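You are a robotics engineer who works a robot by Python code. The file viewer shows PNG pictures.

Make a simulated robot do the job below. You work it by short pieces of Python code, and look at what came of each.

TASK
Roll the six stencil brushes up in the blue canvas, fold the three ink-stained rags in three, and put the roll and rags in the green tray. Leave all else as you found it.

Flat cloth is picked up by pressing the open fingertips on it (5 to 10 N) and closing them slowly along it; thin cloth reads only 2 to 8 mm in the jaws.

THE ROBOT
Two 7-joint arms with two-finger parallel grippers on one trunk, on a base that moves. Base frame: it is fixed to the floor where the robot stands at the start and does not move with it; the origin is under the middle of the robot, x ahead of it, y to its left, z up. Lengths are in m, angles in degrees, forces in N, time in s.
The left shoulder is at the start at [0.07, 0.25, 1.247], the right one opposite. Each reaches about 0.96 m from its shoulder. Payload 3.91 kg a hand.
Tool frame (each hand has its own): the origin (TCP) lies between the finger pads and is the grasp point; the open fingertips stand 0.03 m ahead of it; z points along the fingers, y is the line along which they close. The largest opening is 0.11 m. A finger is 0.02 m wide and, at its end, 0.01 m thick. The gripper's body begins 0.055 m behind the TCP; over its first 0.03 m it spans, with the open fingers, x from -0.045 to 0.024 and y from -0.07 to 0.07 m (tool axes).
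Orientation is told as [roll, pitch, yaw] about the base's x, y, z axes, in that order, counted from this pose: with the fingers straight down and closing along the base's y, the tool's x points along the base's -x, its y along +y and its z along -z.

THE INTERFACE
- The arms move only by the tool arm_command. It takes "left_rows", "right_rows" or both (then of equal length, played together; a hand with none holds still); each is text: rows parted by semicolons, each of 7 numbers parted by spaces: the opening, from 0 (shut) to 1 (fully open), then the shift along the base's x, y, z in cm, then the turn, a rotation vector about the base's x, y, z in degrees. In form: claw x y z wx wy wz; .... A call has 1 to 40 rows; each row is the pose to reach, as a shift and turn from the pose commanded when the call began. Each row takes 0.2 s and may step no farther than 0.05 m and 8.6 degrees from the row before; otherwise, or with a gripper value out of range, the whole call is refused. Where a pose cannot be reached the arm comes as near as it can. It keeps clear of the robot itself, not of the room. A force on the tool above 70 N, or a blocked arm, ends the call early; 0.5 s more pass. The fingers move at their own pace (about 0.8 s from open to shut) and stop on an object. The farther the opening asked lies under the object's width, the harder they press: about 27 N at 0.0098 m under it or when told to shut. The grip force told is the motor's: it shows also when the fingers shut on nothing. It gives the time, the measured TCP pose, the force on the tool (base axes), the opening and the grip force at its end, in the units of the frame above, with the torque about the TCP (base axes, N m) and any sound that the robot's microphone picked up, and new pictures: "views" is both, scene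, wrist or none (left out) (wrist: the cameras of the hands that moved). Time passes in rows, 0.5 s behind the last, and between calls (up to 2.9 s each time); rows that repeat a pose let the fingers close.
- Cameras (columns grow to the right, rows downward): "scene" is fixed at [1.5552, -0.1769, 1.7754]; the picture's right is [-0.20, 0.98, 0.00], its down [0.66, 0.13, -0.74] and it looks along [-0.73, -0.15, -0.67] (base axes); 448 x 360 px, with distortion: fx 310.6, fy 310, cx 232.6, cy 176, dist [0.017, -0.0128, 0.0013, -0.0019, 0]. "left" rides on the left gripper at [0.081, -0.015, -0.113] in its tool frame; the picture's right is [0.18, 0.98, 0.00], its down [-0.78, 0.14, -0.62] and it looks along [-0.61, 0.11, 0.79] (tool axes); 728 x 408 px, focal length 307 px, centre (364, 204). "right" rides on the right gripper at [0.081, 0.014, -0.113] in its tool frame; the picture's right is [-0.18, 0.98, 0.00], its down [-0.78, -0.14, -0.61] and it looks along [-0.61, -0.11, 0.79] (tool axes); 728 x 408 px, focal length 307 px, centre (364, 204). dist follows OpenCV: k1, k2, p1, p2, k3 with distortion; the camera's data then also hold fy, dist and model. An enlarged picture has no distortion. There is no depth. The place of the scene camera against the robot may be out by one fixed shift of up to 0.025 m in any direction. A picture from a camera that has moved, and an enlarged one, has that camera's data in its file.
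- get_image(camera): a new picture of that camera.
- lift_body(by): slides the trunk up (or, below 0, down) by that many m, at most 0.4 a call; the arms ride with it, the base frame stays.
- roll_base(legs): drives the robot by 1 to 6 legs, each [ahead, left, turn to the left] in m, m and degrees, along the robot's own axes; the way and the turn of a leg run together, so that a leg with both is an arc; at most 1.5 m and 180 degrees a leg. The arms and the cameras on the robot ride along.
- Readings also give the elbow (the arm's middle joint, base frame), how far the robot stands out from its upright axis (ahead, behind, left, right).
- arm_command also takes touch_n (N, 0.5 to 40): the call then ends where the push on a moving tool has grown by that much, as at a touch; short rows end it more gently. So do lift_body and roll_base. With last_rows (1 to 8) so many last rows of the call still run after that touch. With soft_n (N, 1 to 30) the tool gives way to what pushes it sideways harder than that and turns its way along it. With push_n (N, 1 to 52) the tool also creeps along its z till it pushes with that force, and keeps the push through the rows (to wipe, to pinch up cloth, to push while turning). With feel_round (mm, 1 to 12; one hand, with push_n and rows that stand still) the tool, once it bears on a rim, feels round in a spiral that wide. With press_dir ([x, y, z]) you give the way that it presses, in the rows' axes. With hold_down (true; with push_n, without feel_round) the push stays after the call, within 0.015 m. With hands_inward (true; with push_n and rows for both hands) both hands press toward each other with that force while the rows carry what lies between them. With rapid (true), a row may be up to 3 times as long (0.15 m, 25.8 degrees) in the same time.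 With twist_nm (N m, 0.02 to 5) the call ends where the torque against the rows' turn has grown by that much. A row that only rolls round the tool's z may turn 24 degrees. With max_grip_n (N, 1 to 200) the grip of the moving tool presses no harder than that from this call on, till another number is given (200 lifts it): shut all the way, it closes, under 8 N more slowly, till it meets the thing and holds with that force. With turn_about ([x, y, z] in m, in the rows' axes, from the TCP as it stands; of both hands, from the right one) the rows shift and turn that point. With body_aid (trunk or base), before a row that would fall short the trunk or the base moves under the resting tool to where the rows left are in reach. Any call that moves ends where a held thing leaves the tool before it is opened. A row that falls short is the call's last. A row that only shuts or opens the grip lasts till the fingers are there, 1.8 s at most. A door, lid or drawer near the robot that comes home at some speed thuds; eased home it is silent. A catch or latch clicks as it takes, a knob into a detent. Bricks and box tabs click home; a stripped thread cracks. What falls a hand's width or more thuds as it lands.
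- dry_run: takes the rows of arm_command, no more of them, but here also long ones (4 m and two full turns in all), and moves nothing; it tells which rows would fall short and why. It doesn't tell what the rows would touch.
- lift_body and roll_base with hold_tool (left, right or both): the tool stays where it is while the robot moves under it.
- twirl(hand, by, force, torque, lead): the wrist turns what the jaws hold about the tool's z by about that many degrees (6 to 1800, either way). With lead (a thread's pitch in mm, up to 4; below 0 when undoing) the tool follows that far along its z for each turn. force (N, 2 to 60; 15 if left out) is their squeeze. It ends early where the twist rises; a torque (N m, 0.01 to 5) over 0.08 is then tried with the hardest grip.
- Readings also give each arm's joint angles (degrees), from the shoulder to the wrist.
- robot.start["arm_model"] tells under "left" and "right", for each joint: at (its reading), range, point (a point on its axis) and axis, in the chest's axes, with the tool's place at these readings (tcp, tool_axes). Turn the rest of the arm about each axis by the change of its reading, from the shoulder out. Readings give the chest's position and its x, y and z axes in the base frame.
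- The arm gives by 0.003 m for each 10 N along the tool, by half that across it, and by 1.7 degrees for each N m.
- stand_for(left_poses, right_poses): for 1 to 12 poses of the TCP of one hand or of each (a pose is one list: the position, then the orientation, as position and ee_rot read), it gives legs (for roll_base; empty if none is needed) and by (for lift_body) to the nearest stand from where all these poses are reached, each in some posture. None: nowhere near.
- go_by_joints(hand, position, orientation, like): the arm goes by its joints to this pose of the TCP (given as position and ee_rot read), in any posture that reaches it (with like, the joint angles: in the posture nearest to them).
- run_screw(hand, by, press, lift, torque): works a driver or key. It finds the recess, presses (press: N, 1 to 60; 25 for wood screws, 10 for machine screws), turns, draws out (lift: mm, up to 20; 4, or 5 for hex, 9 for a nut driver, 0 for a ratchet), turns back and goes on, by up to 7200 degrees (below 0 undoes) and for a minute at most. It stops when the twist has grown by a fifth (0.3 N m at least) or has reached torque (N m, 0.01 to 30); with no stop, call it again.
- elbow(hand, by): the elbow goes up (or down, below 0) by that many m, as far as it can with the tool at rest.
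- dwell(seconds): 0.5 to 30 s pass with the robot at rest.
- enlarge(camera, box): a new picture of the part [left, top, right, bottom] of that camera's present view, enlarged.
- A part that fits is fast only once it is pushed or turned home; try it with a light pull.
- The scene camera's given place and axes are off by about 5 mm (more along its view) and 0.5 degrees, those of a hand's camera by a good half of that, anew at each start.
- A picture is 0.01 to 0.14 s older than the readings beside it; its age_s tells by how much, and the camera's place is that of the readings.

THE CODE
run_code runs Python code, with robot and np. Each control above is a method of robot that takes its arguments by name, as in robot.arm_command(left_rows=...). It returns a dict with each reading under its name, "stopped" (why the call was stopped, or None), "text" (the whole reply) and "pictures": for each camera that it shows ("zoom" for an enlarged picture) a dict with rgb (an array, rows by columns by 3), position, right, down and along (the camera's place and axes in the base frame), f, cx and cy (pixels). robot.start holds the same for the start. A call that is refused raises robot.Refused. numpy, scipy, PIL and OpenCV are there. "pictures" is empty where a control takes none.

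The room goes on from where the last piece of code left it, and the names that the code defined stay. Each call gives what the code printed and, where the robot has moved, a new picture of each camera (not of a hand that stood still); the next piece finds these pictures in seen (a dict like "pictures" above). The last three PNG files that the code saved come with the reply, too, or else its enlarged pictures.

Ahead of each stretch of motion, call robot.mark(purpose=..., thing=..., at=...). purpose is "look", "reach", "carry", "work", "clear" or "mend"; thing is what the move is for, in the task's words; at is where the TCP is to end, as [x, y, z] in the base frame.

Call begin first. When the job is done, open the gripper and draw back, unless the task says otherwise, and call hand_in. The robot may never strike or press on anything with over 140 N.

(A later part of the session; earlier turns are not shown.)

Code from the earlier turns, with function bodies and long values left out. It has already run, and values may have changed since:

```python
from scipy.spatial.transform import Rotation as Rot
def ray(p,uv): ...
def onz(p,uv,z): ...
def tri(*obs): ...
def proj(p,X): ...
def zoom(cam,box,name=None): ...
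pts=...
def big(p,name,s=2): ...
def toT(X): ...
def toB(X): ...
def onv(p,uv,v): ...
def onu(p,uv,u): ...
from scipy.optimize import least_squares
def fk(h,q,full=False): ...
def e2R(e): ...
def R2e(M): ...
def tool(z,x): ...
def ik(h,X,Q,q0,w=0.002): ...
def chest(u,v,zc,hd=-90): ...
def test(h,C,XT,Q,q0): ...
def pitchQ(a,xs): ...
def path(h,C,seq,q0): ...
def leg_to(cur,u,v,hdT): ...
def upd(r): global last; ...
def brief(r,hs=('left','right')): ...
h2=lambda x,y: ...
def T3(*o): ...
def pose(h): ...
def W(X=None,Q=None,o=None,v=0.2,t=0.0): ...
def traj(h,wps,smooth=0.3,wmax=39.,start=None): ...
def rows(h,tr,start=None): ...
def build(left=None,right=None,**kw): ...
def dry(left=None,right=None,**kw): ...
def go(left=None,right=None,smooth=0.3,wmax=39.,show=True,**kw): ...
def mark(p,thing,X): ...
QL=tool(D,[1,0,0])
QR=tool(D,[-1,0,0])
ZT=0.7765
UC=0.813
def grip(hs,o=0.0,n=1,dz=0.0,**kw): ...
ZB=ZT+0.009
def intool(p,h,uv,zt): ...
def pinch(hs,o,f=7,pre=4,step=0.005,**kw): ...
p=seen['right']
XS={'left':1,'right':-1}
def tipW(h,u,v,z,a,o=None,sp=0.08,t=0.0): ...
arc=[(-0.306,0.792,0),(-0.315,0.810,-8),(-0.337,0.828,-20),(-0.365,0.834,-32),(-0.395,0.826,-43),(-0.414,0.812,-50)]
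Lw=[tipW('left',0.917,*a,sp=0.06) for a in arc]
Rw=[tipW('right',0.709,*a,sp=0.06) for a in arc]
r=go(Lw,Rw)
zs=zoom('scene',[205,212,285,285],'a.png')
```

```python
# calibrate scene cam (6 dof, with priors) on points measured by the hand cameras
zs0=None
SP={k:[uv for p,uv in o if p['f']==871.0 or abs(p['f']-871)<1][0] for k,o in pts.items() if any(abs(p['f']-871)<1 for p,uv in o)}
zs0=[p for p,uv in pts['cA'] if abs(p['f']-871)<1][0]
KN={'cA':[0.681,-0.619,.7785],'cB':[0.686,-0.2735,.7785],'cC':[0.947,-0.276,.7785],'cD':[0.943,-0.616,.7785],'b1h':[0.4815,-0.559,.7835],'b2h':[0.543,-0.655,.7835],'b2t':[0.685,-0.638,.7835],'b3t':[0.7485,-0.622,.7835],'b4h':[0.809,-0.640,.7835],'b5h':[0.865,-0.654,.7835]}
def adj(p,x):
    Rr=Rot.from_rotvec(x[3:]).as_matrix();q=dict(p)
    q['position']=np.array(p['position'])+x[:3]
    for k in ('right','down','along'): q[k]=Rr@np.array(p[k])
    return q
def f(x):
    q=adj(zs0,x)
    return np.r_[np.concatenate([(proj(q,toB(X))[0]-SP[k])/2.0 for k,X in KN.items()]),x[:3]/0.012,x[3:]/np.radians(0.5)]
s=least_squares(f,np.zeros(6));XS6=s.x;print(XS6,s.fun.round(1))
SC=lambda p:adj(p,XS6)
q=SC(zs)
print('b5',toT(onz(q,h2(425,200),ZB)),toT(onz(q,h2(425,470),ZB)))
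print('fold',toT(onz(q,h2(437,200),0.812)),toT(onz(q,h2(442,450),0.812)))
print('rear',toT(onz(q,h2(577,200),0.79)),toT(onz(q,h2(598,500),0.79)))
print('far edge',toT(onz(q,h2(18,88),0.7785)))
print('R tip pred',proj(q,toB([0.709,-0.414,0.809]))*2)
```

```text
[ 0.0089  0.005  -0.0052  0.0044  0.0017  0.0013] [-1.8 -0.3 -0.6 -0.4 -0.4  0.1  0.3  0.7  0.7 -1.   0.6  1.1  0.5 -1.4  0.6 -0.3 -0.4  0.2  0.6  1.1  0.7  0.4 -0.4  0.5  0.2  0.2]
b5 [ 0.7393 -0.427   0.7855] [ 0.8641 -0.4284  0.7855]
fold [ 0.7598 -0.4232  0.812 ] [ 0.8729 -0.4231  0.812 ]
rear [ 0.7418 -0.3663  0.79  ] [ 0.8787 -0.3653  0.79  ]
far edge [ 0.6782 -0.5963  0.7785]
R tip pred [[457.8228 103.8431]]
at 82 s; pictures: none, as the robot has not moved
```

```python
arc=[(-0.434,0.808,-48),(-0.447,0.799,-45),(-0.449,0.791,-42)]
Lw=[tipW('left',0.917,*a,sp=0.035) for a in arc];Rw=[tipW('right',0.709,*a,sp=0.035) for a in arc]
mark('work','blue canvas',Lw[-1]['X'])
r=go(Lw,Rw)
def sview(box=[195,212,275,285],name='a.png'):
    z=zoom('scene',box);big(z,name);return SC(z)
q=sview()
```

```text
t 84.6 stopped: None []
  left [ 0.9163 -0.4694  0.8124] rot [-42.2, -0.1, -169.0] F [0.3 0.4 0.1] open 0.0023 grip 16.7 q [  76.   30.  -97.   79.  112. -102.  -42.]
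  right [ 0.709  -0.4696  0.8131] rot [42.1, -0.1, 10.8] F [-0.4  0.2  0.1] open 0.0023 grip 16.3 q [  74.   14.  -94.   71.  114. -100.  -32.]
at 85 s; pictures: scene, right, left, a.png
```

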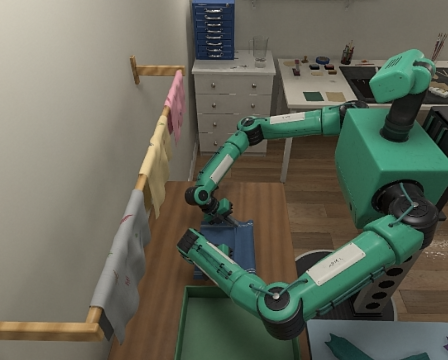

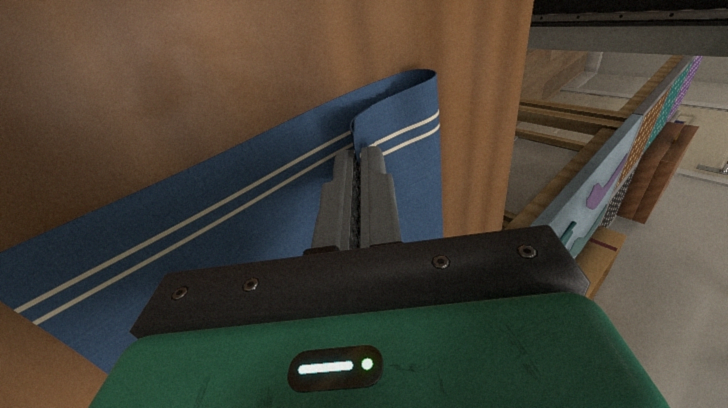

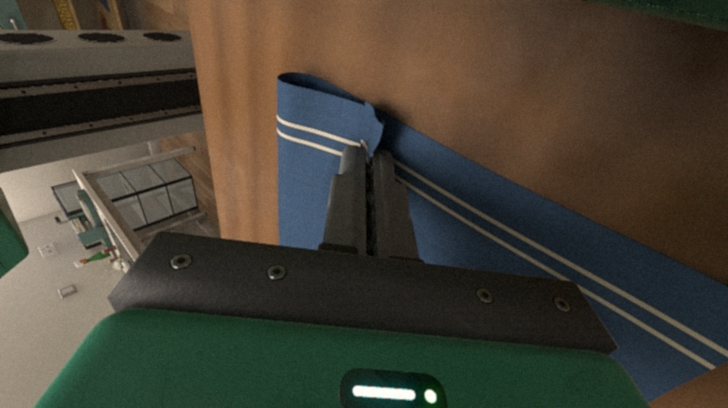

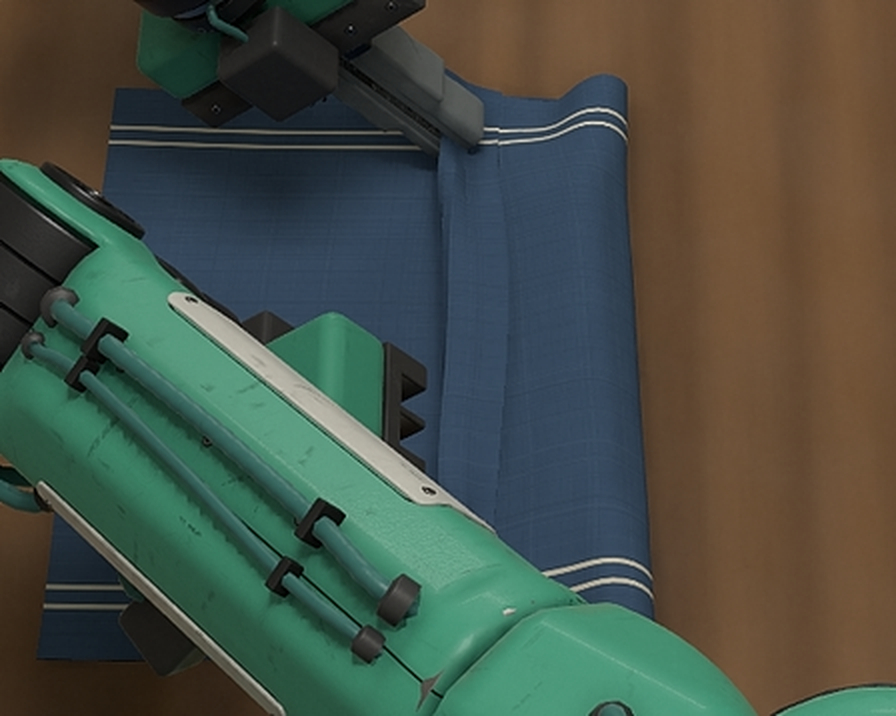

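```python
print('fold',toT(onz(q,h2(443,200),0.79)),toT(onz(q,h2(440,450),0.79)),'rear',toT(onz(q,h2(633,200),0.79)),toT(onz(q,h2(648,500),0.79)))
mark('clear','blue canvas',[0.917,-0.48,0.85])
Lw=[tipW('left',0.917,-0.449,0.7935,-42,o=0.014,t=0.6),tipW('left',0.917,-0.475,0.822,-40,o=0.02,sp=0.06)]
Rw=[tipW('right',0.709,-0.449,0.7935,-42,o=0.014,t=0.6),tipW('right',0.709,-0.475,0.822,-40,o=0.02,sp=0.06)]
Lw+=[tipW('left',0.95,-0.44,0.875,-20,sp=0.18),W([1.05,-0.29,0.93],QL)]
Rw+=[tipW('right',0.72,-0.45,0.845,-15,o=0.06,sp=0.12),tipW('right',0.80,-0.418,0.84,0,o=0.10,sp=0.09)]
r=go(Lw,Rw)
q=sview()
```

```text
fold [ 0.7433 -0.4592  0.79  ] [ 0.859  -0.4594  0.79  ] rear [ 0.7421 -0.3832  0.79  ] [ 0.879 -0.383  0.79 ]
t 89.3 stopped: None []
  left [ 1.0513 -0.2898  0.93  ] rot [0.3, -0.4, -169.1] F [ 0.4  0.  -0.2] open 0.0194 grip 0.0 q [ 89.  78. -96. 142.  85. -86. -27.]
  right [ 0.7988 -0.418   0.8703] rot [-0.3, 0.1, 11.0] F [-0.2  0.2  0.3] open 0.0999 grip 0.1 q [ 86.  11. -99. 102.  84. -81.   3.]
at 89 s; pictures: scene, right, left, a.png
```

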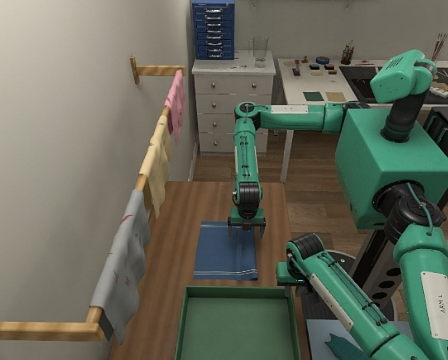

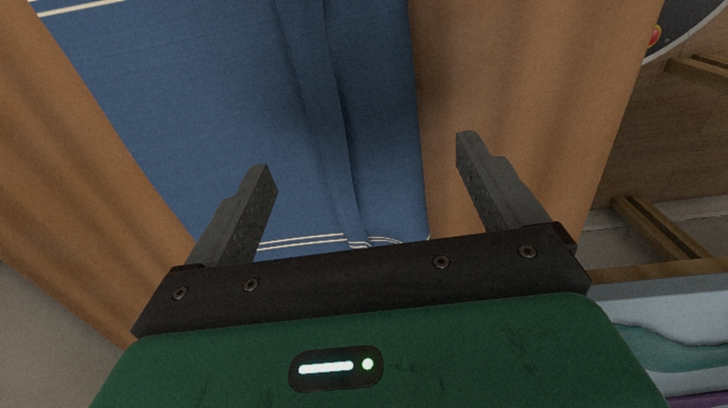

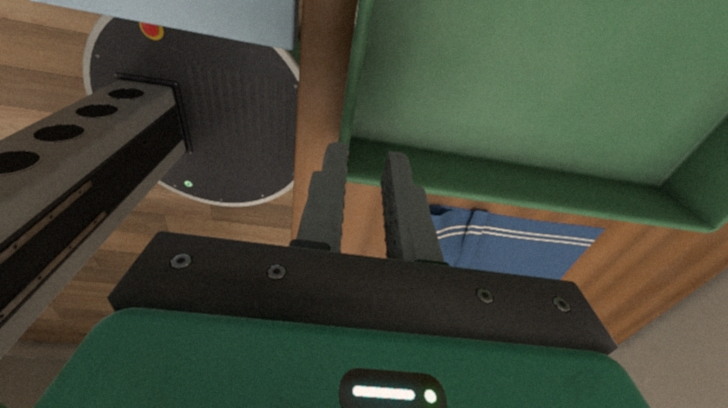

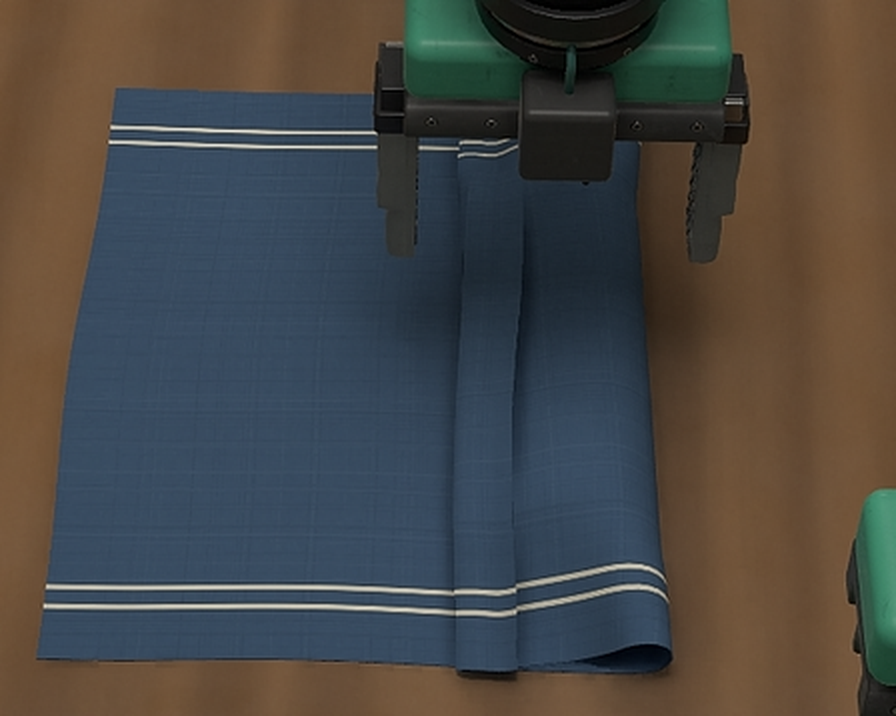

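```python
print('fold',[toT(onz(q,h2(*a),0.781)) for a in [(460,160),(455,420),(456,672)]],'rear',[toT(onz(q,h2(*a),0.788)) for a in [(640,160),(655,420),(671,655)]])
print('R tips',toT(onu(q,h2(416,256),0.809)) if False else onu(q,h2(416,256),0.809),onu(q,h2(690,261),0.809))
mark('work','blue canvas',[UC,-0.416,0.8105])
r=go(None,[W([UC,-0.416,0.84],QR,0.096,v=0.1),W([UC,-0.416,0.82],v=0.06),W([UC,-0.416,0.8105],v=0.025)])
r=go(None,[W(o=0.046,t=1.8),W(t=0.3)],max_grip_n=10)
q=sview()
```

```text
fold [array([ 0.7158, -0.4524,  0.781 ]), array([ 0.8398, -0.4538,  0.781 ]), array([ 0.9437, -0.453 ,  0.781 ])] rear [array([ 0.7202, -0.3794,  0.788 ]), array([ 0.8434, -0.3788,  0.788 ]), array([ 0.94  , -0.3774,  0.788 ])]
R tips [ 0.809  -0.4692  0.841 ] [ 0.809  -0.3671  0.8401]
t 91.1 stopped: None []
  right [ 0.8131 -0.4162  0.8105] rot [0.0, -0.1, 10.5] F [-0.3 -0.   0.6] open 0.0973 grip 0.0 q [  81.    8. -102.   98.   79.  -78.    3.]
t 101.1 stopped: None []
  right [ 0.813  -0.4163  0.8103] rot [0.0, 0.1, 10.5] F [-0.4  0.3  0.1] open 0.0464 grip 0.8 q [  81.    8. -102.   98.   79.  -78.    3.]
at 101 s; pictures: scene, right, a.png
```

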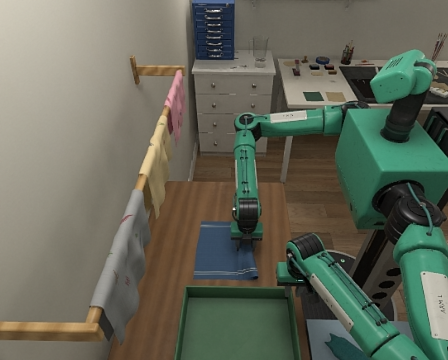

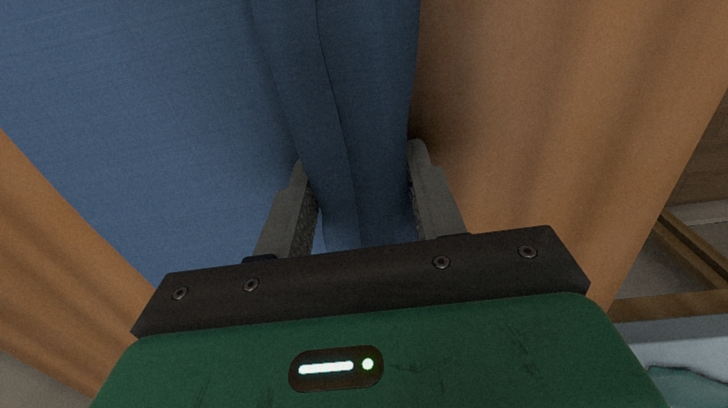

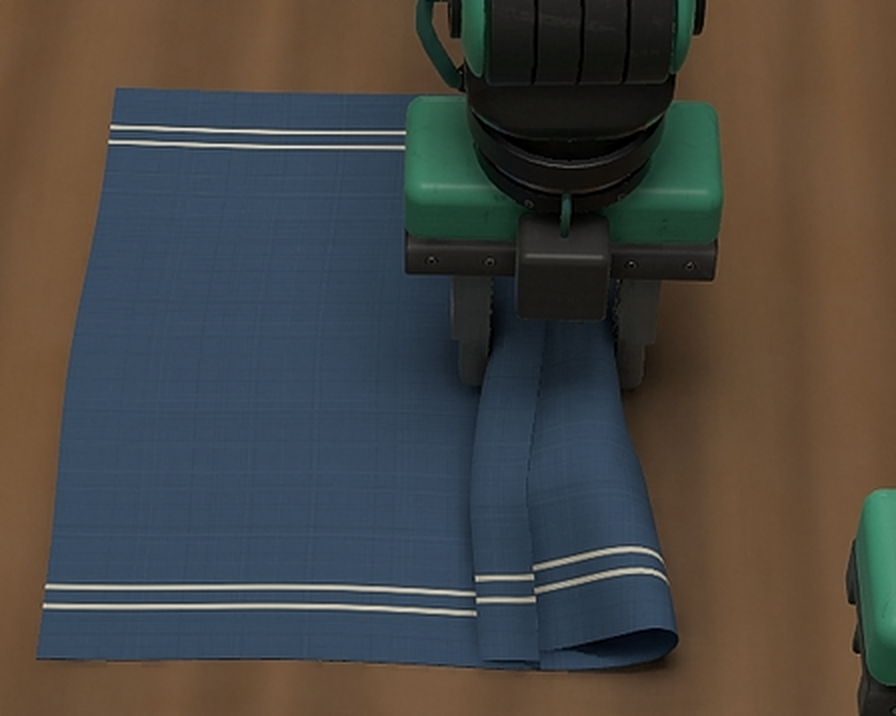

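```python
ZC=0.7787
def rearW(h,u,v,hz,a,o,sp=0.04,t=0.0):
    "inner corner of the rear (robot side) fingertip at (v, height hz over the cloth)"
    Q=pitchQ(a,XS[h]);z=toT(Q[:,2]);y=np.array([0,np.cos(np.radians(a)),-np.sin(np.radians(a))])
    X=np.array([u,v,ZC+hz])-y*o/2-0.03*z
    low=(X+0.03*z-y*(o/2+0.01))[2]-ZC
    if low<0.0015: print('front tip low',round(low,4))
    return W(X,Q,o,v=sp,t=t)
Rw=[rearW('right',UC,-0.3945,0.012,-11,0.044,t=0.5),rearW('right',UC,-0.400,0.0235,-23,0.044,t=0.6),
    rearW('right',UC,-0.415,0.027,-21,0.058,t=0.6),rearW('right',UC,-0.432,0.029,-16,0.07,t=0.6),rearW('right',UC,-0.448,0.029,-10,0.075,t=0.5)]
mark('work','blue canvas',Rw[-1]['X'])
r=go(None,Rw)
q=sview()
```

```text
t 105.1 stopped: None []
  right [ 0.8134 -0.4897  0.8305] rot [10.3, -0.2, 11.0] F [-0.6  0.2  0.3] open 0.0749 grip 0.1 q [ 80.   6. -97.  80.  92. -83. -16.]
at 105 s; pictures: scene, right, a.png
```

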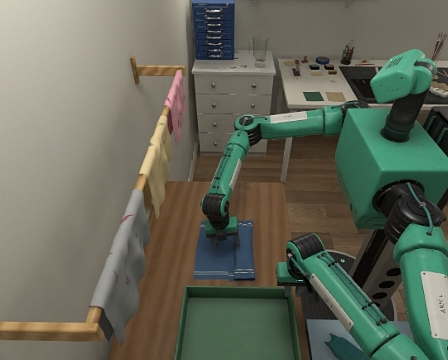

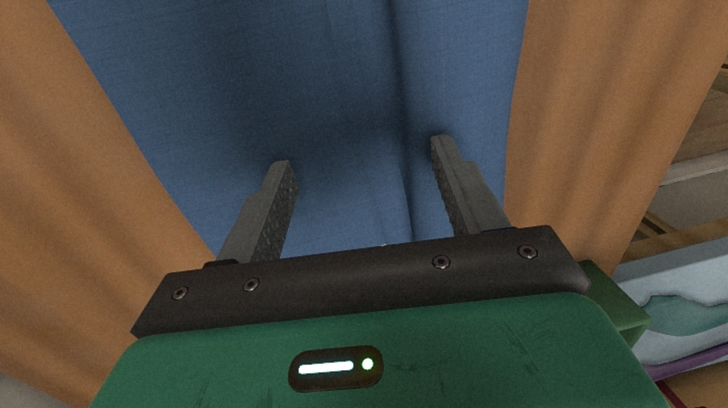

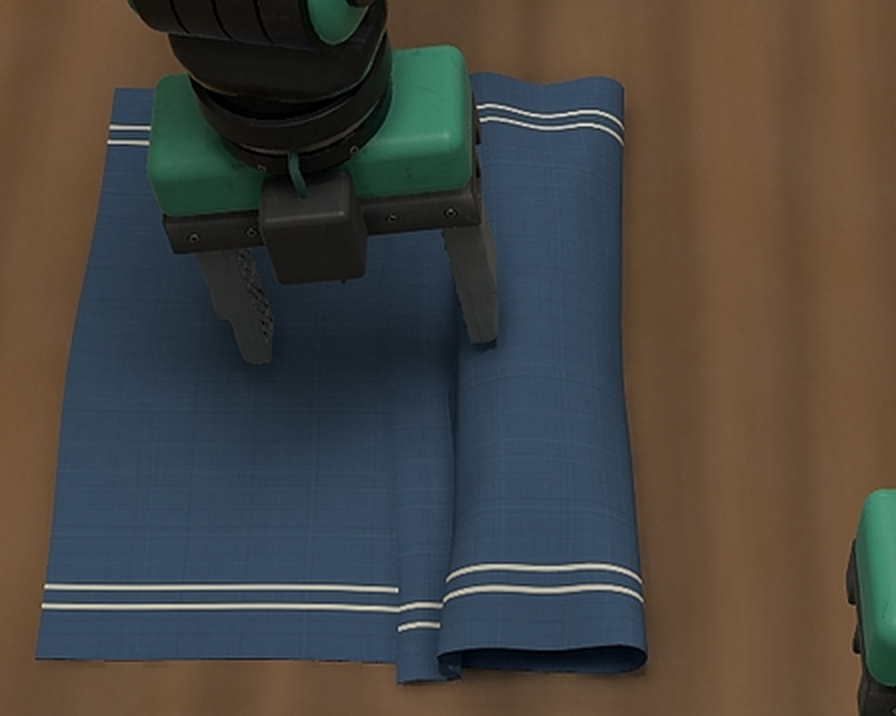

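```python
z=zoom('scene',[222,258,266,288]);big(z,'a.png');qz=SC(z)
z=zoom('left',[400,180,560,290],'b.png');zl=z
z=zoom('right',[330,60,560,260],'c.png');zr=z
```

```text
at 106 s; pictures: a.png, b.png, c.png
```

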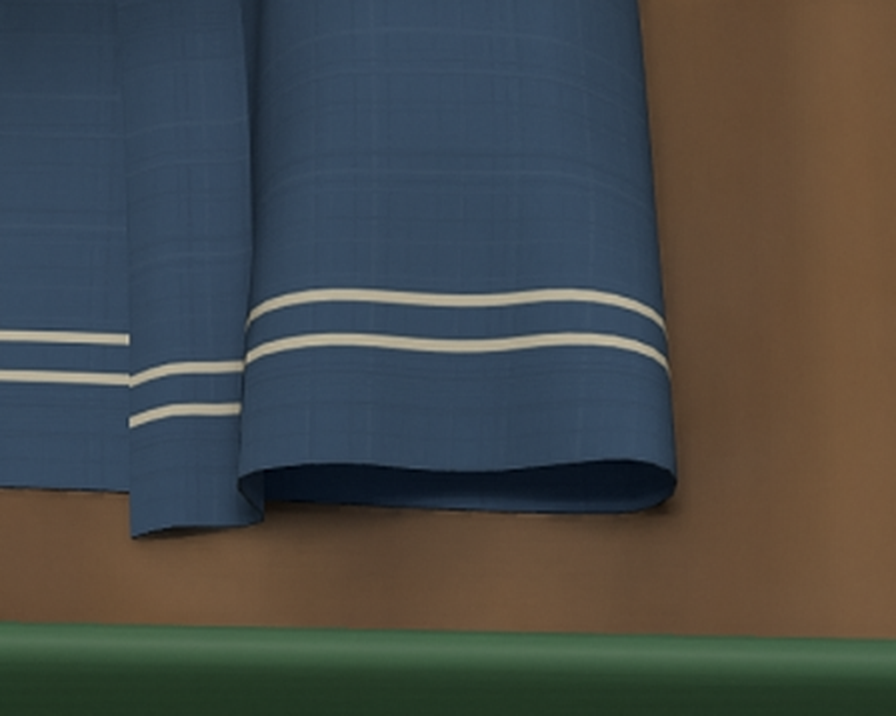

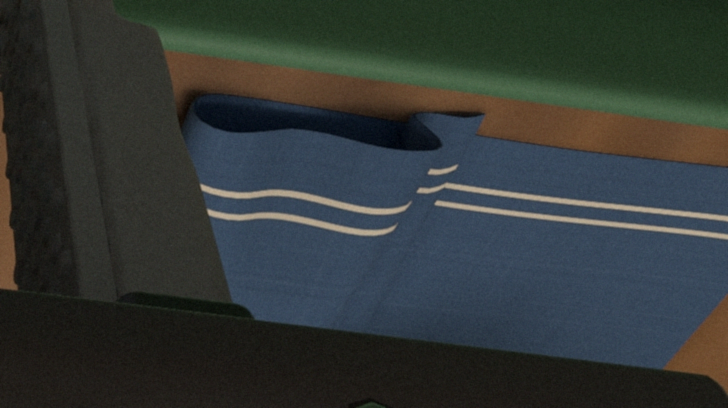

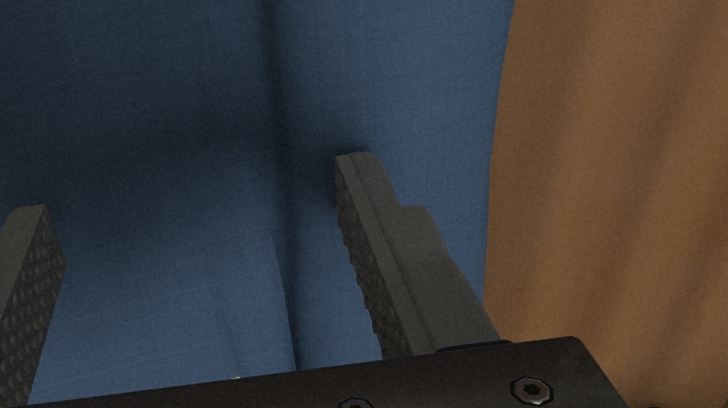

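```python
Rw=[W([UC,-0.45,0.848],QR,0.05,v=0.1),W([UC,-0.392,0.848],None,0.026,v=0.1),W([UC,-0.388,0.840],v=0.04)]
mark('reach','blue canvas',[UC,-0.388,0.83])
r=go(None,Rw,show=False)
r=go(None,[W([UC,-0.388,0.826],v=0.015)],touch_n=1.5)
q=sview()
```

```text
t 109.5 stopped: stopped in row 6 (right hand): the force on the tool changed by as much as was asked; the commanded pose now lies on the row's line, as far along as the tool got []
  right [ 0.8129 -0.3873  0.8316] rot [-0.1, 0.1, 10.8] F [-0.5  0.3  0.5] open 0.0255 grip 0.1 q [  83.    8. -102.  103.   80.  -79.    7.]
    right off by 0.0056
at 110 s; pictures: scene, right, a.png
```

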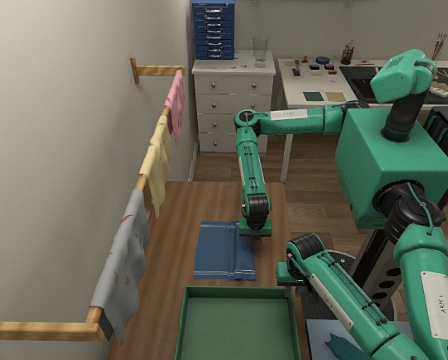

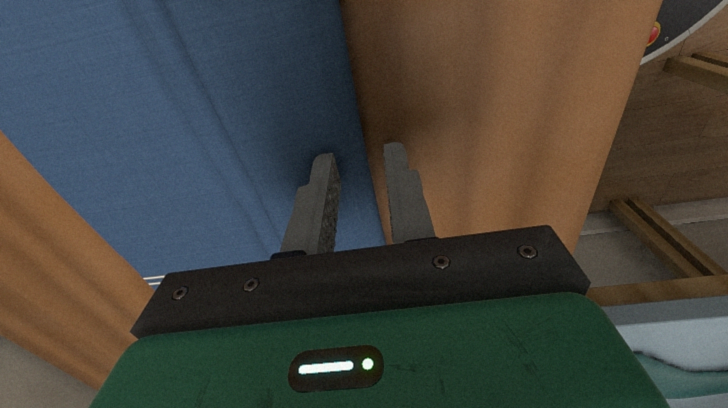

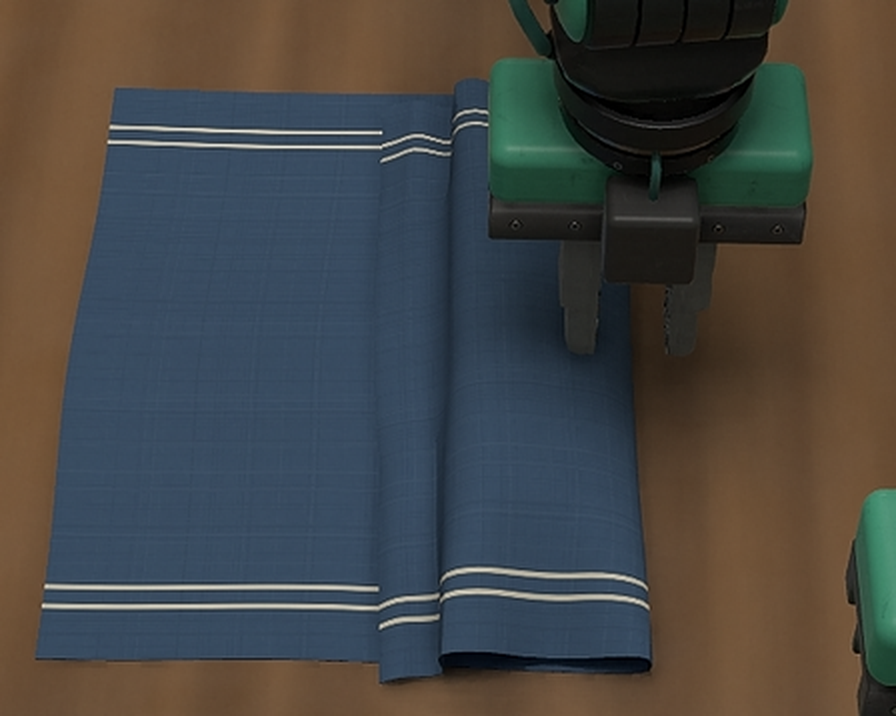

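```python
z=zoom('scene',[222,250,266,286]);big(z,'a.png');qz=SC(z)
z=zoom('left',[400,180,560,290],'b.png');zl=z
z=zoom('right',[120,0,420,290],'c.png');zr=z
```

```text
at 110 s; pictures: a.png, b.png, c.png
```

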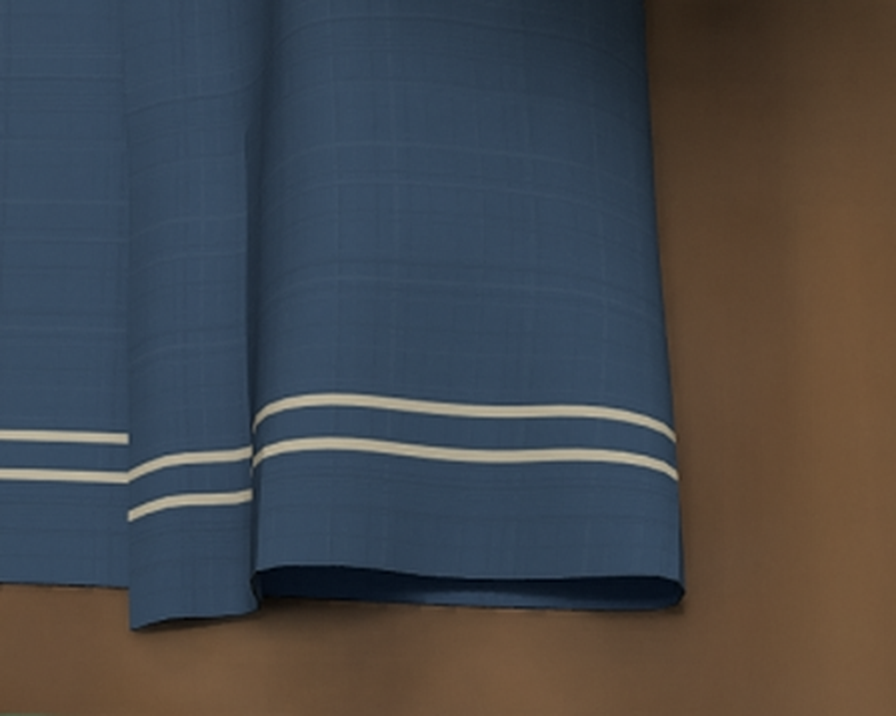

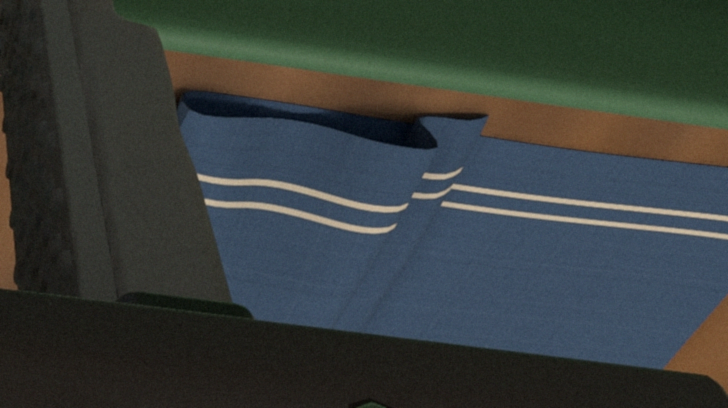

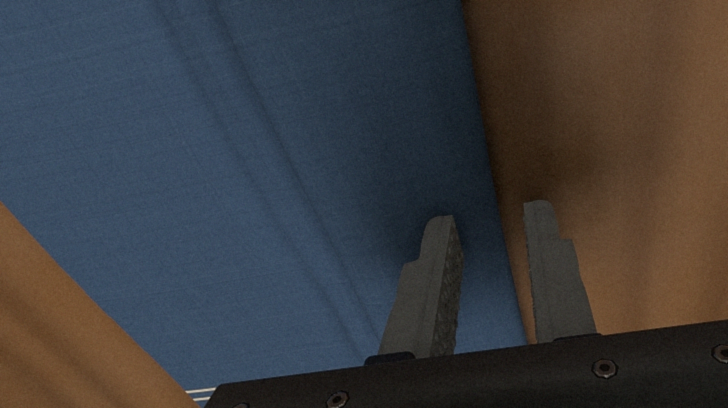

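```python
print('far edge',[toT(onz(q,h2(*a),ZC)) for a in [(116,88),(108,145),(75,330),(60,470),(44,600),(37,659)]])
mark('reach','blue canvas',[0.709,-0.58,0.825])
Rw=[W([UC,-0.388,0.855],v=0.1),W([0.72,-0.56,0.85],o=0.026),W([0.708,-0.58,0.825],v=0.1)]
Lw=[W(t=0.3),W([0.93,-0.50,0.89],o=0.026),W([0.917,-0.58,0.84]),W([0.917,-0.58,0.825],v=0.06)]
r=go(Lw,Rw,max_grip_n=20)
```

```text
far edge [array([ 0.6783, -0.5964,  0.7787]), array([ 0.7086, -0.597 ,  0.7787]), array([ 0.7997, -0.6017,  0.7787]), array([ 0.8624, -0.6012,  0.7787]), array([ 0.9163, -0.6015,  0.7787]), array([ 0.9396, -0.6016,  0.7787])]
t 112.8 stopped: None []
  left [ 0.9163 -0.5802  0.8253] rot [0.2, -0.2, -169.1] F [0.1 0.5 0. ] open 0.0255 grip 0.1 q [ 81.  34. -96.  87.  83. -78. -37.]
  right [ 0.7079 -0.58    0.8252] rot [0.1, 0.2, 10.8] F [-0.9  0.1  0.1] open 0.0255 grip 0.1 q [ 83.  17. -99.  79.  85. -78. -26.]
at 113 s; pictures: scene, right, left
```

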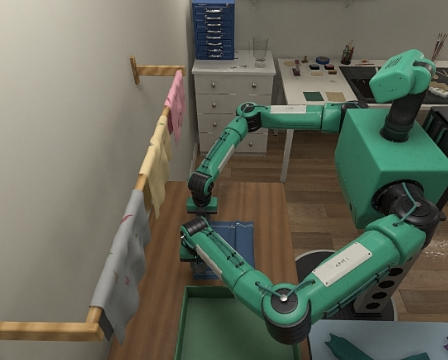

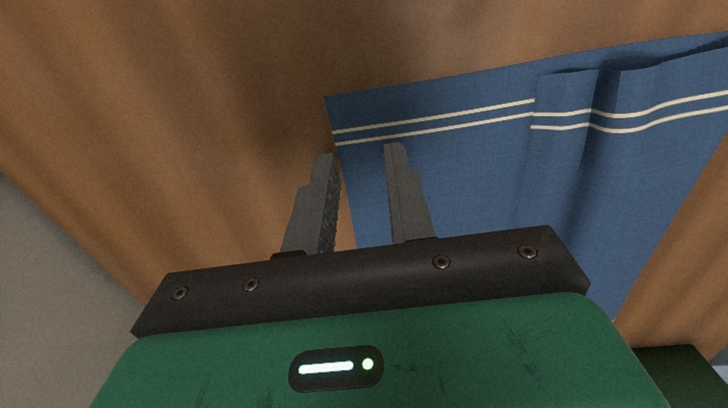

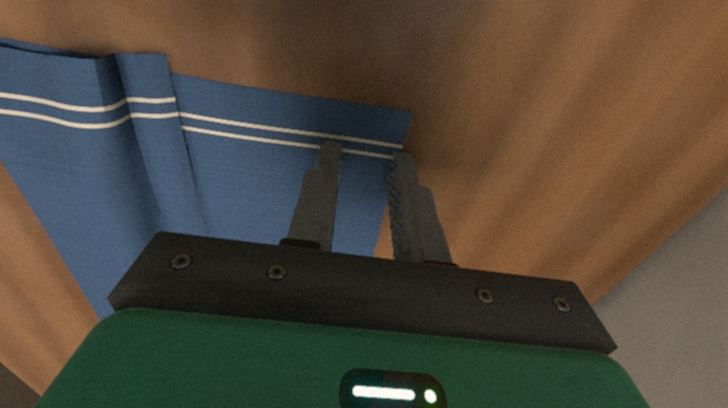

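```python
p=seen['left'];eL=[toT(onz(p,a,ZC)) for a in [(412,112),(374,255)]]
p=seen['right'];eR=[toT(onz(p,a,ZC)) for a in [(325,97),(357,248)]];print(eL,eR)
vL=np.interp(0.917,[eL[1][0],eL[0][0]],[eL[1][1],eL[0][1]])+0.019;vR=np.interp(0.708,[eR[0][0],eR[1][0]],[eR[0][1],eR[1][1]])+0.019;print(vL,vR)
mark('work','blue canvas',[0.708,vR,0.808])
r=go([W([0.917,vL,0.8085],v=0.025)],[W([0.708,vR,0.8085],v=0.025)])
r=pinch(['left','right'],0.026,pre=3,step=0.0066)
```

```text
[array([ 0.9409, -0.6021,  0.7787]), array([ 0.8279, -0.6043,  0.7787])] [array([ 0.6772, -0.5942,  0.7787]), array([ 0.7894, -0.5993,  0.7787])]
-0.58355520589945 -0.5765761584657909
t 114.3 stopped: None []
  left [ 0.9181 -0.5829  0.8086] rot [0.2, -0.2, -169.1] F [-0.  -0.1 -0.5] open 0.0255 grip 0.1 q [ 80.  33. -97.  85.  82. -76. -38.]
  right [ 0.7079 -0.5769  0.8081] rot [0.1, 0.2, 10.8] F [-0.4  0.1  0.2] open 0.0255 grip 0.1 q [  82.   17. -100.   79.   84.  -76.  -25.]
t 117.0 stopped: None []
  left [ 0.9169 -0.5827  0.8079] rot [0.5, -0.4, -169.2] F [-0.2  0.6  7.3] open 0.0023 grip 17.0 q [ 80.  33. -97.  85.  82. -76. -38.]
  right [ 0.7079 -0.5769  0.8054] rot [-0.3, -0.3, 10.5] F [-0.8 -0.1  7.7] open 0.0023 grip 16.8 q [  81.   17. -100.   79.   84.  -76.  -25.]
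at 117 s; pictures: scene, right, left
```

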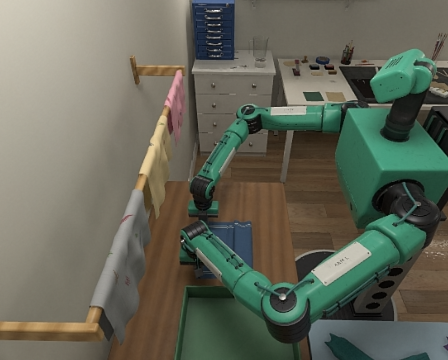

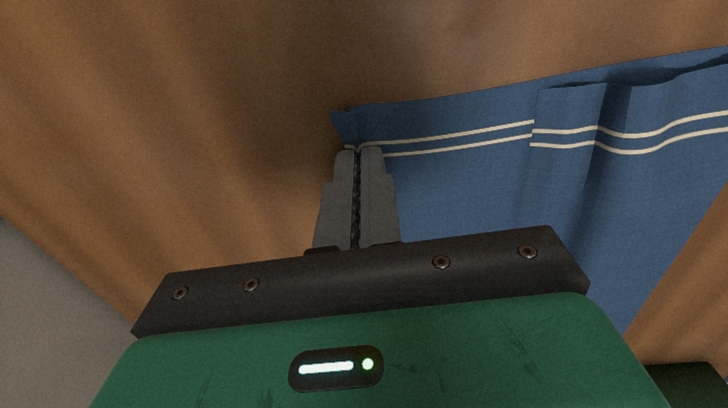

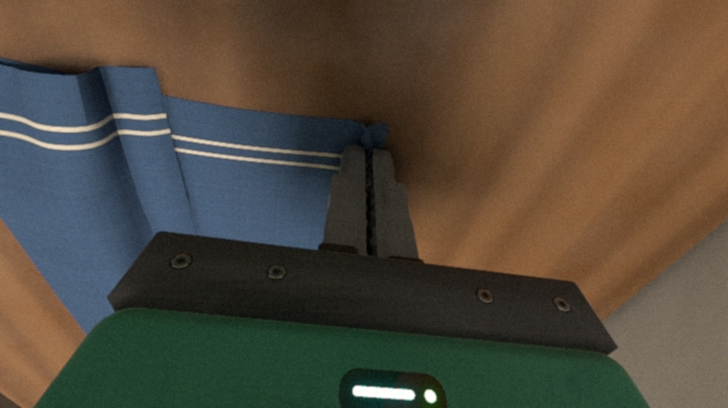

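```python
def both(arc,sp=0.06,uL=0.917,uR=0.708,dv=0.003,o=None):
    return [tipW('left',uL,a[0]-dv,*a[1:],sp=sp,o=o) for a in arc],[tipW('right',uR,a[0]+dv,*a[1:],sp=sp,o=o) for a in arc]
arc=[(-0.585,0.787,0),(-0.63,0.793,5),(-0.676,0.80,12),(-0.668,0.83,18),(-0.645,0.862,24),(-0.61,0.885,28),(-0.565,0.895,30),(-0.545,0.915,30)]
Lw,Rw=both(arc,sp=0.07)
mark('work','blue canvas',Rw[-1]['X'])
r=go(Lw,Rw,smooth=0.4)
q=sview([180,205,270,290])
```

```text
t 122.1 stopped: None []
  left [ 0.918  -0.5334  0.9371] rot [29.6, -0.1, -169.2] F [-0.4 -0.  -0.4] open 0.0023 grip 16.7 q [ 89.  46. -97. 117.  57. -75. -14.]
  right [ 0.7082 -0.5269  0.9372] rot [-29.6, 0.2, 10.9] F [0.2 0.2 0.3] open 0.0023 grip 16.3 q [  95.   24. -102.  110.   60.  -79.    3.]
    left off by 0.004
at 122 s; pictures: scene, right, left, a.png
```

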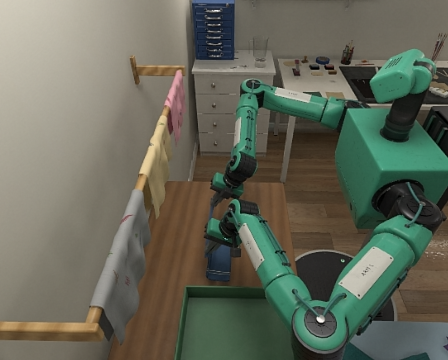

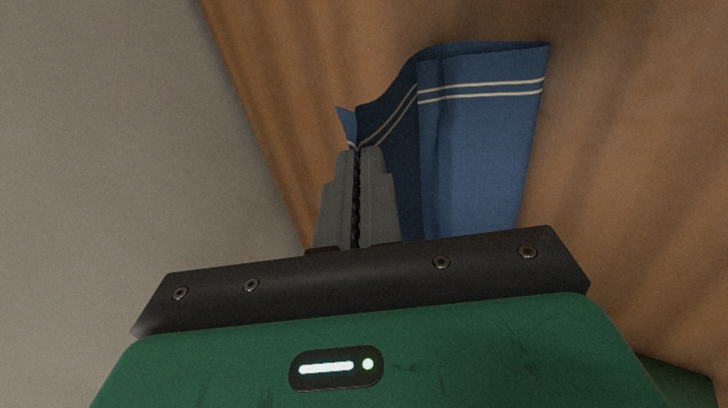

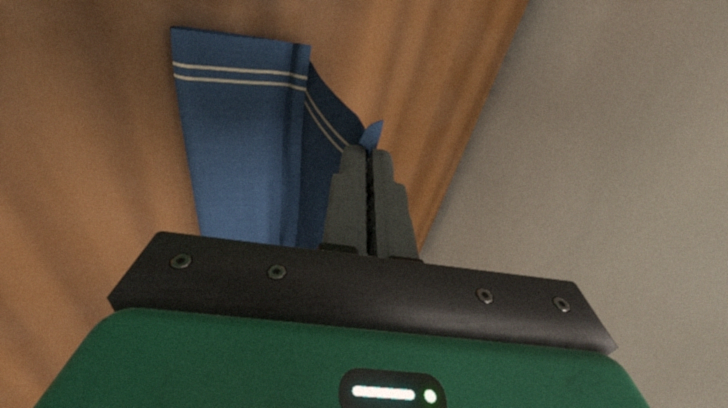

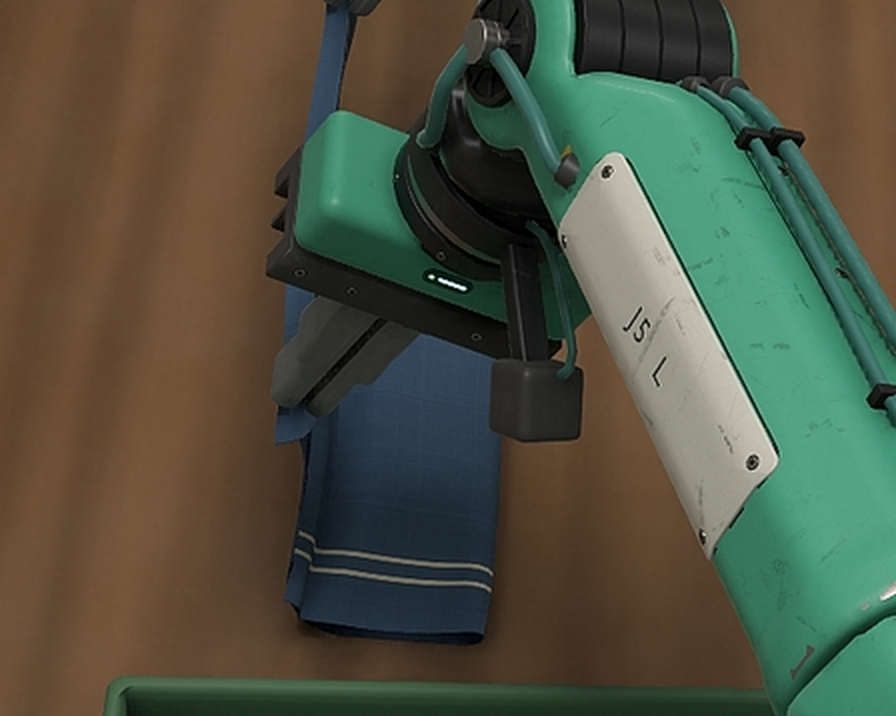

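```python
print('front',toT(onz(q,h2(292,600),0.79)),'rear',toT(onz(q,h2(495,500),0.787)))
arc=[(-0.522,0.935,30),(-0.50,0.953,28)]
Lw,Rw=both(arc,sp=0.04)
mark('work','blue canvas',Rw[-1]['X'])
r=go(Lw,Rw)
q=sview([180,205,270,290])
```

```text
front [ 0.934  -0.5549  0.79  ] rear [ 0.884  -0.4722  0.787 ]
t 124.9 stopped: None []
  left [ 0.9165 -0.4888  0.9795] rot [27.9, -0.1, -169.1] F [-0.5 -0.2  0. ] open 0.0023 grip 16.0 q [ 93.  48. -94. 124.  63. -81. -12.]
  right [ 0.7075 -0.4833  0.9796] rot [-28.2, 0.1, 11.0] F [0.  0.1 0.4] open 0.0023 grip 16.6 q [ 98.  25. -99. 117.  65. -84.   6.]
at 125 s; pictures: scene, right, left, a.png
```

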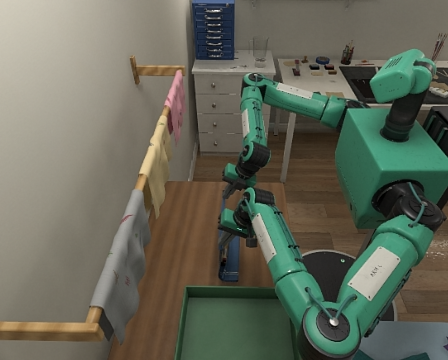

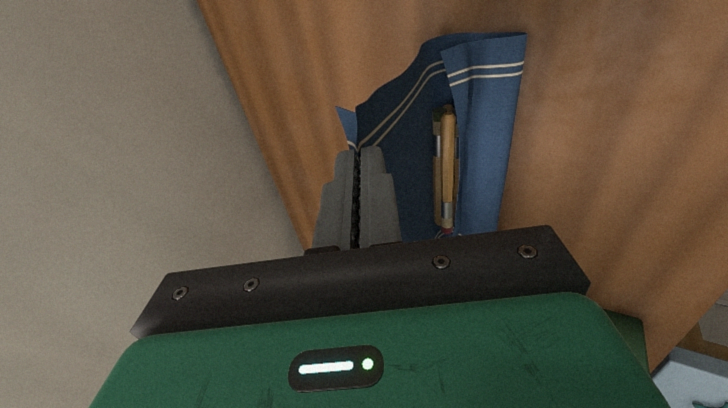

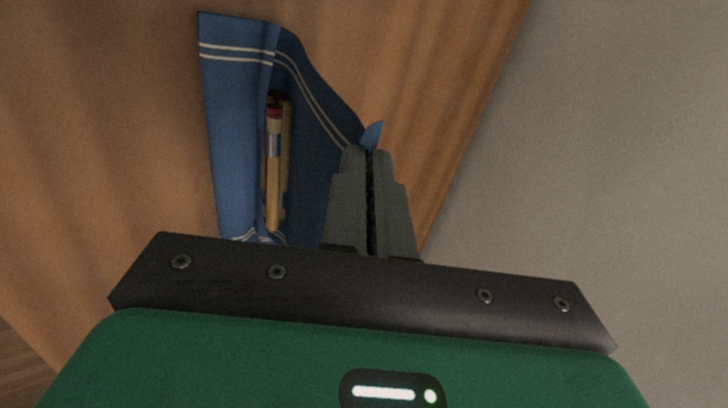

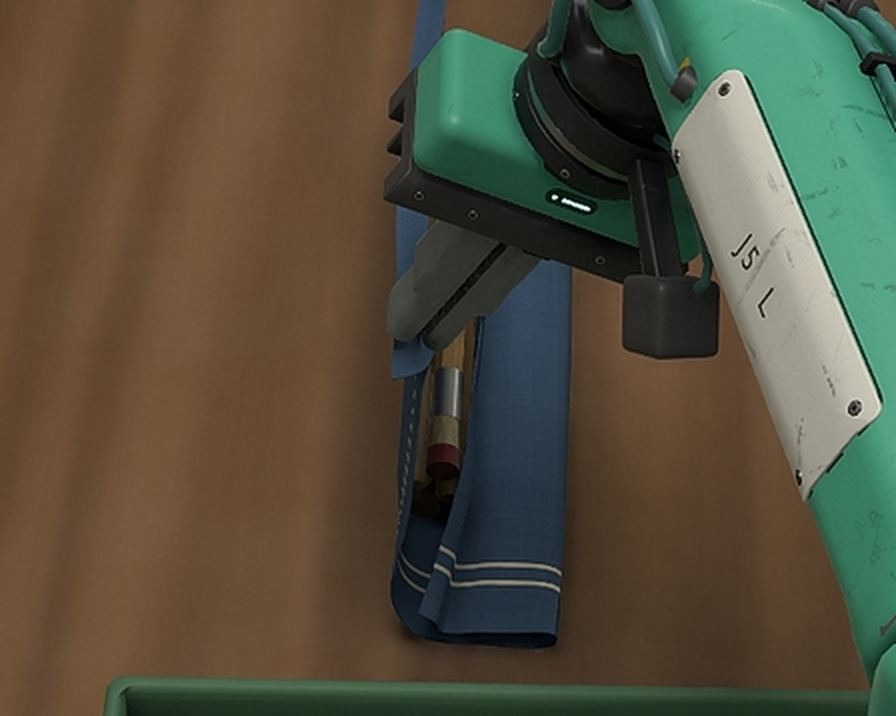

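```python
zr=zoom('right',[390,15,560,250],'b.png');zl=zoom('left',[180,0,340,255],'c.png')
z=zoom('scene',[212,240,252,285]);big(z,'a.png');qz=SC(z)
```

```text
at 125 s; pictures: b.png, c.png, a.png
```

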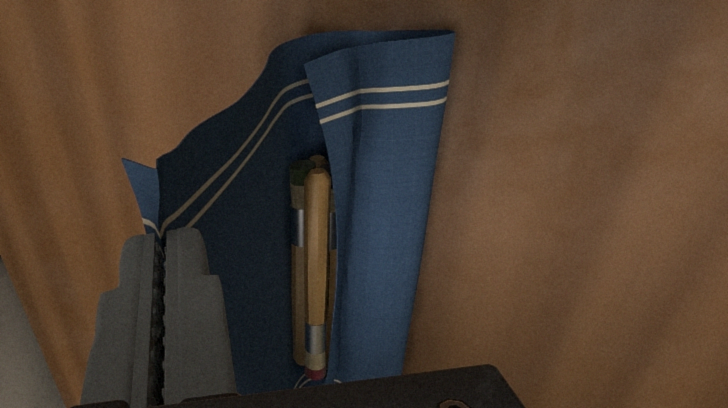

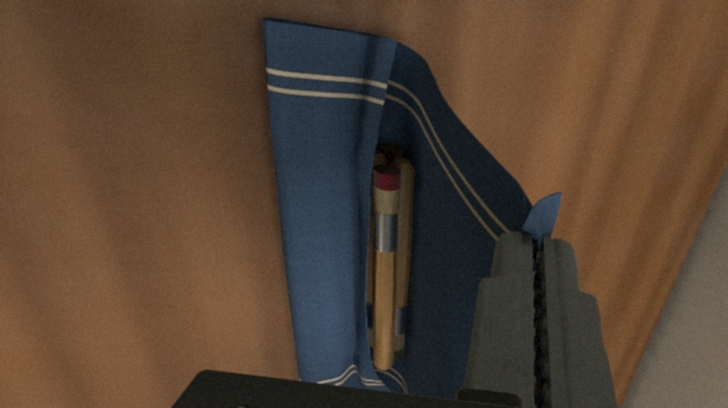

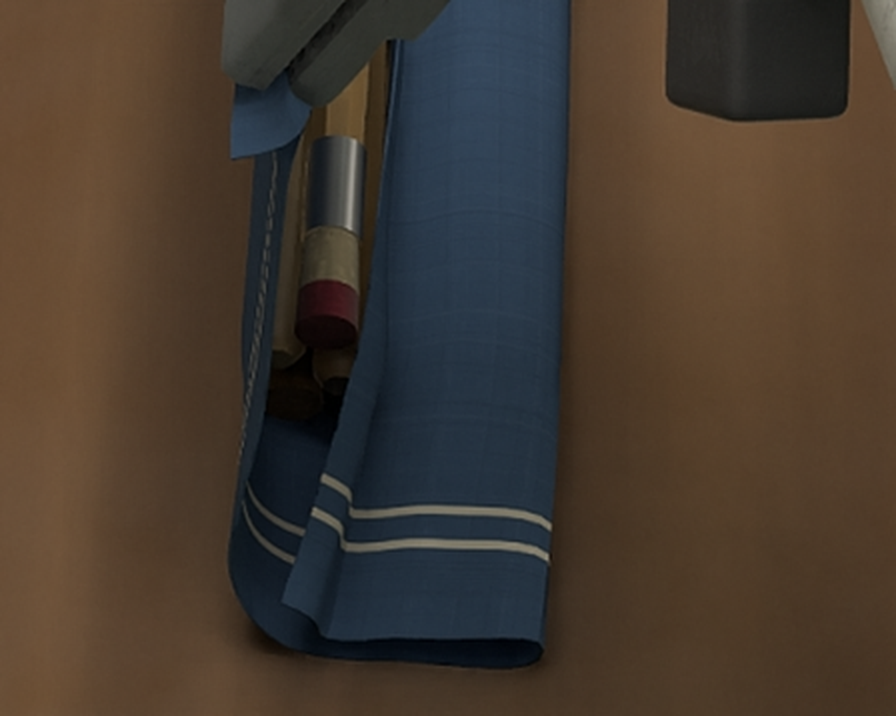

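```python
print('red head',*T3((zl,(387,172)),(zr,(315,376))),*T3((zl,(387,172)),(qz,h2(327,328))))
print('red handle',*T3((zl,(383,366)),(zr,(318,172))))
for uv in [(372,200),(366,260),(366,330)]:
    o,d=ray(zl,uv);o=toT(o);d=toT(d)
    print(uv,[ (round(z,3),(o+d*(z-o[2])/d[2])[:2].round(3),proj(qz,toB(o+d*(z-o[2])/d[2]))[0].round()*2,proj(zr,toB(o+d*(z-o[2])/d[2]))[0].round()) for z in (0.80,0.815,0.83)])
print('rear',toT(onz(qz,h2(568,200),0.783)),'front',toT(onz(qz,h2(262,300),0.80)))
```

```text
red head [ 0.888  -0.4946  0.8148] [0.0009, 0.0009] [ 0.8883 -0.4936  0.8159] [0.0004, 0.0004]
red handle [ 0.7437 -0.492   0.8139] [0.0005, 0.0005]
(372, 200) [(0.8, array([ 0.865, -0.489]), array([352., 280.]), array([331., 338.])), (0.815, array([ 0.872, -0.485]), array([368., 270.]), array([330., 362.])), (0.83, array([ 0.88 , -0.482]), array([382., 260.]), array([329., 387.]))]
(366, 260) [(0.8, array([ 0.825, -0.485]), array([376., 130.]), array([338., 289.])), (0.815, array([ 0.834, -0.481]), array([390., 128.]), array([337., 317.])), (0.83, array([ 0.844, -0.478]), array([404., 124.]), array([336., 345.]))]
(366, 330) [(0.8, array([ 0.768, -0.483]), array([388., -66.]), array([342., 204.])), (0.815, array([ 0.781, -0.48 ]), array([400., -62.]), array([341., 239.])), (0.83, array([ 0.793, -0.477]), array([412., -58.]), array([339., 274.]))]
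rear [ 0.8313 -0.4398  0.783 ] front [ 0.8705 -0.5094  0.8   ]
at 125 s; pictures: none, as the robot has not moved
```

```python
arc=[(-0.465,0.951,28),(-0.43,0.935,28),(-0.40,0.912,28),(-0.38,0.885,28),(-0.366,0.843,28),(-0.364,0.81,28),(-0.366,0.790,28)]
Lw,Rw=both(arc,sp=0.07)
t=dry(Lw,Rw)['text']
if 'every row' in t:
    mark('work','blue canvas',Rw[-1]['X'])
    r=go(Lw,Rw)
    q=sview([200,205,290,290])
```

```text
19 rows: every row is in reach
t 129.4 stopped: None []
  left [ 0.9173 -0.3545  0.8168] rot [28.3, 0.4, -169.2] F [-0.8  0.1  0.3] open 0.0023 grip 16.6 q [  74.   49. -109.  138.   31.  -82.    8.]
  right [ 0.708 -0.348  0.817] rot [-28.2, -0.1, 10.6] F [0.3 0.3 0.3] open 0.0023 grip 16.7 q [  82.   18. -114.  129.   42.  -88.   31.]
at 130 s; pictures: scene, right, left, a.png
```

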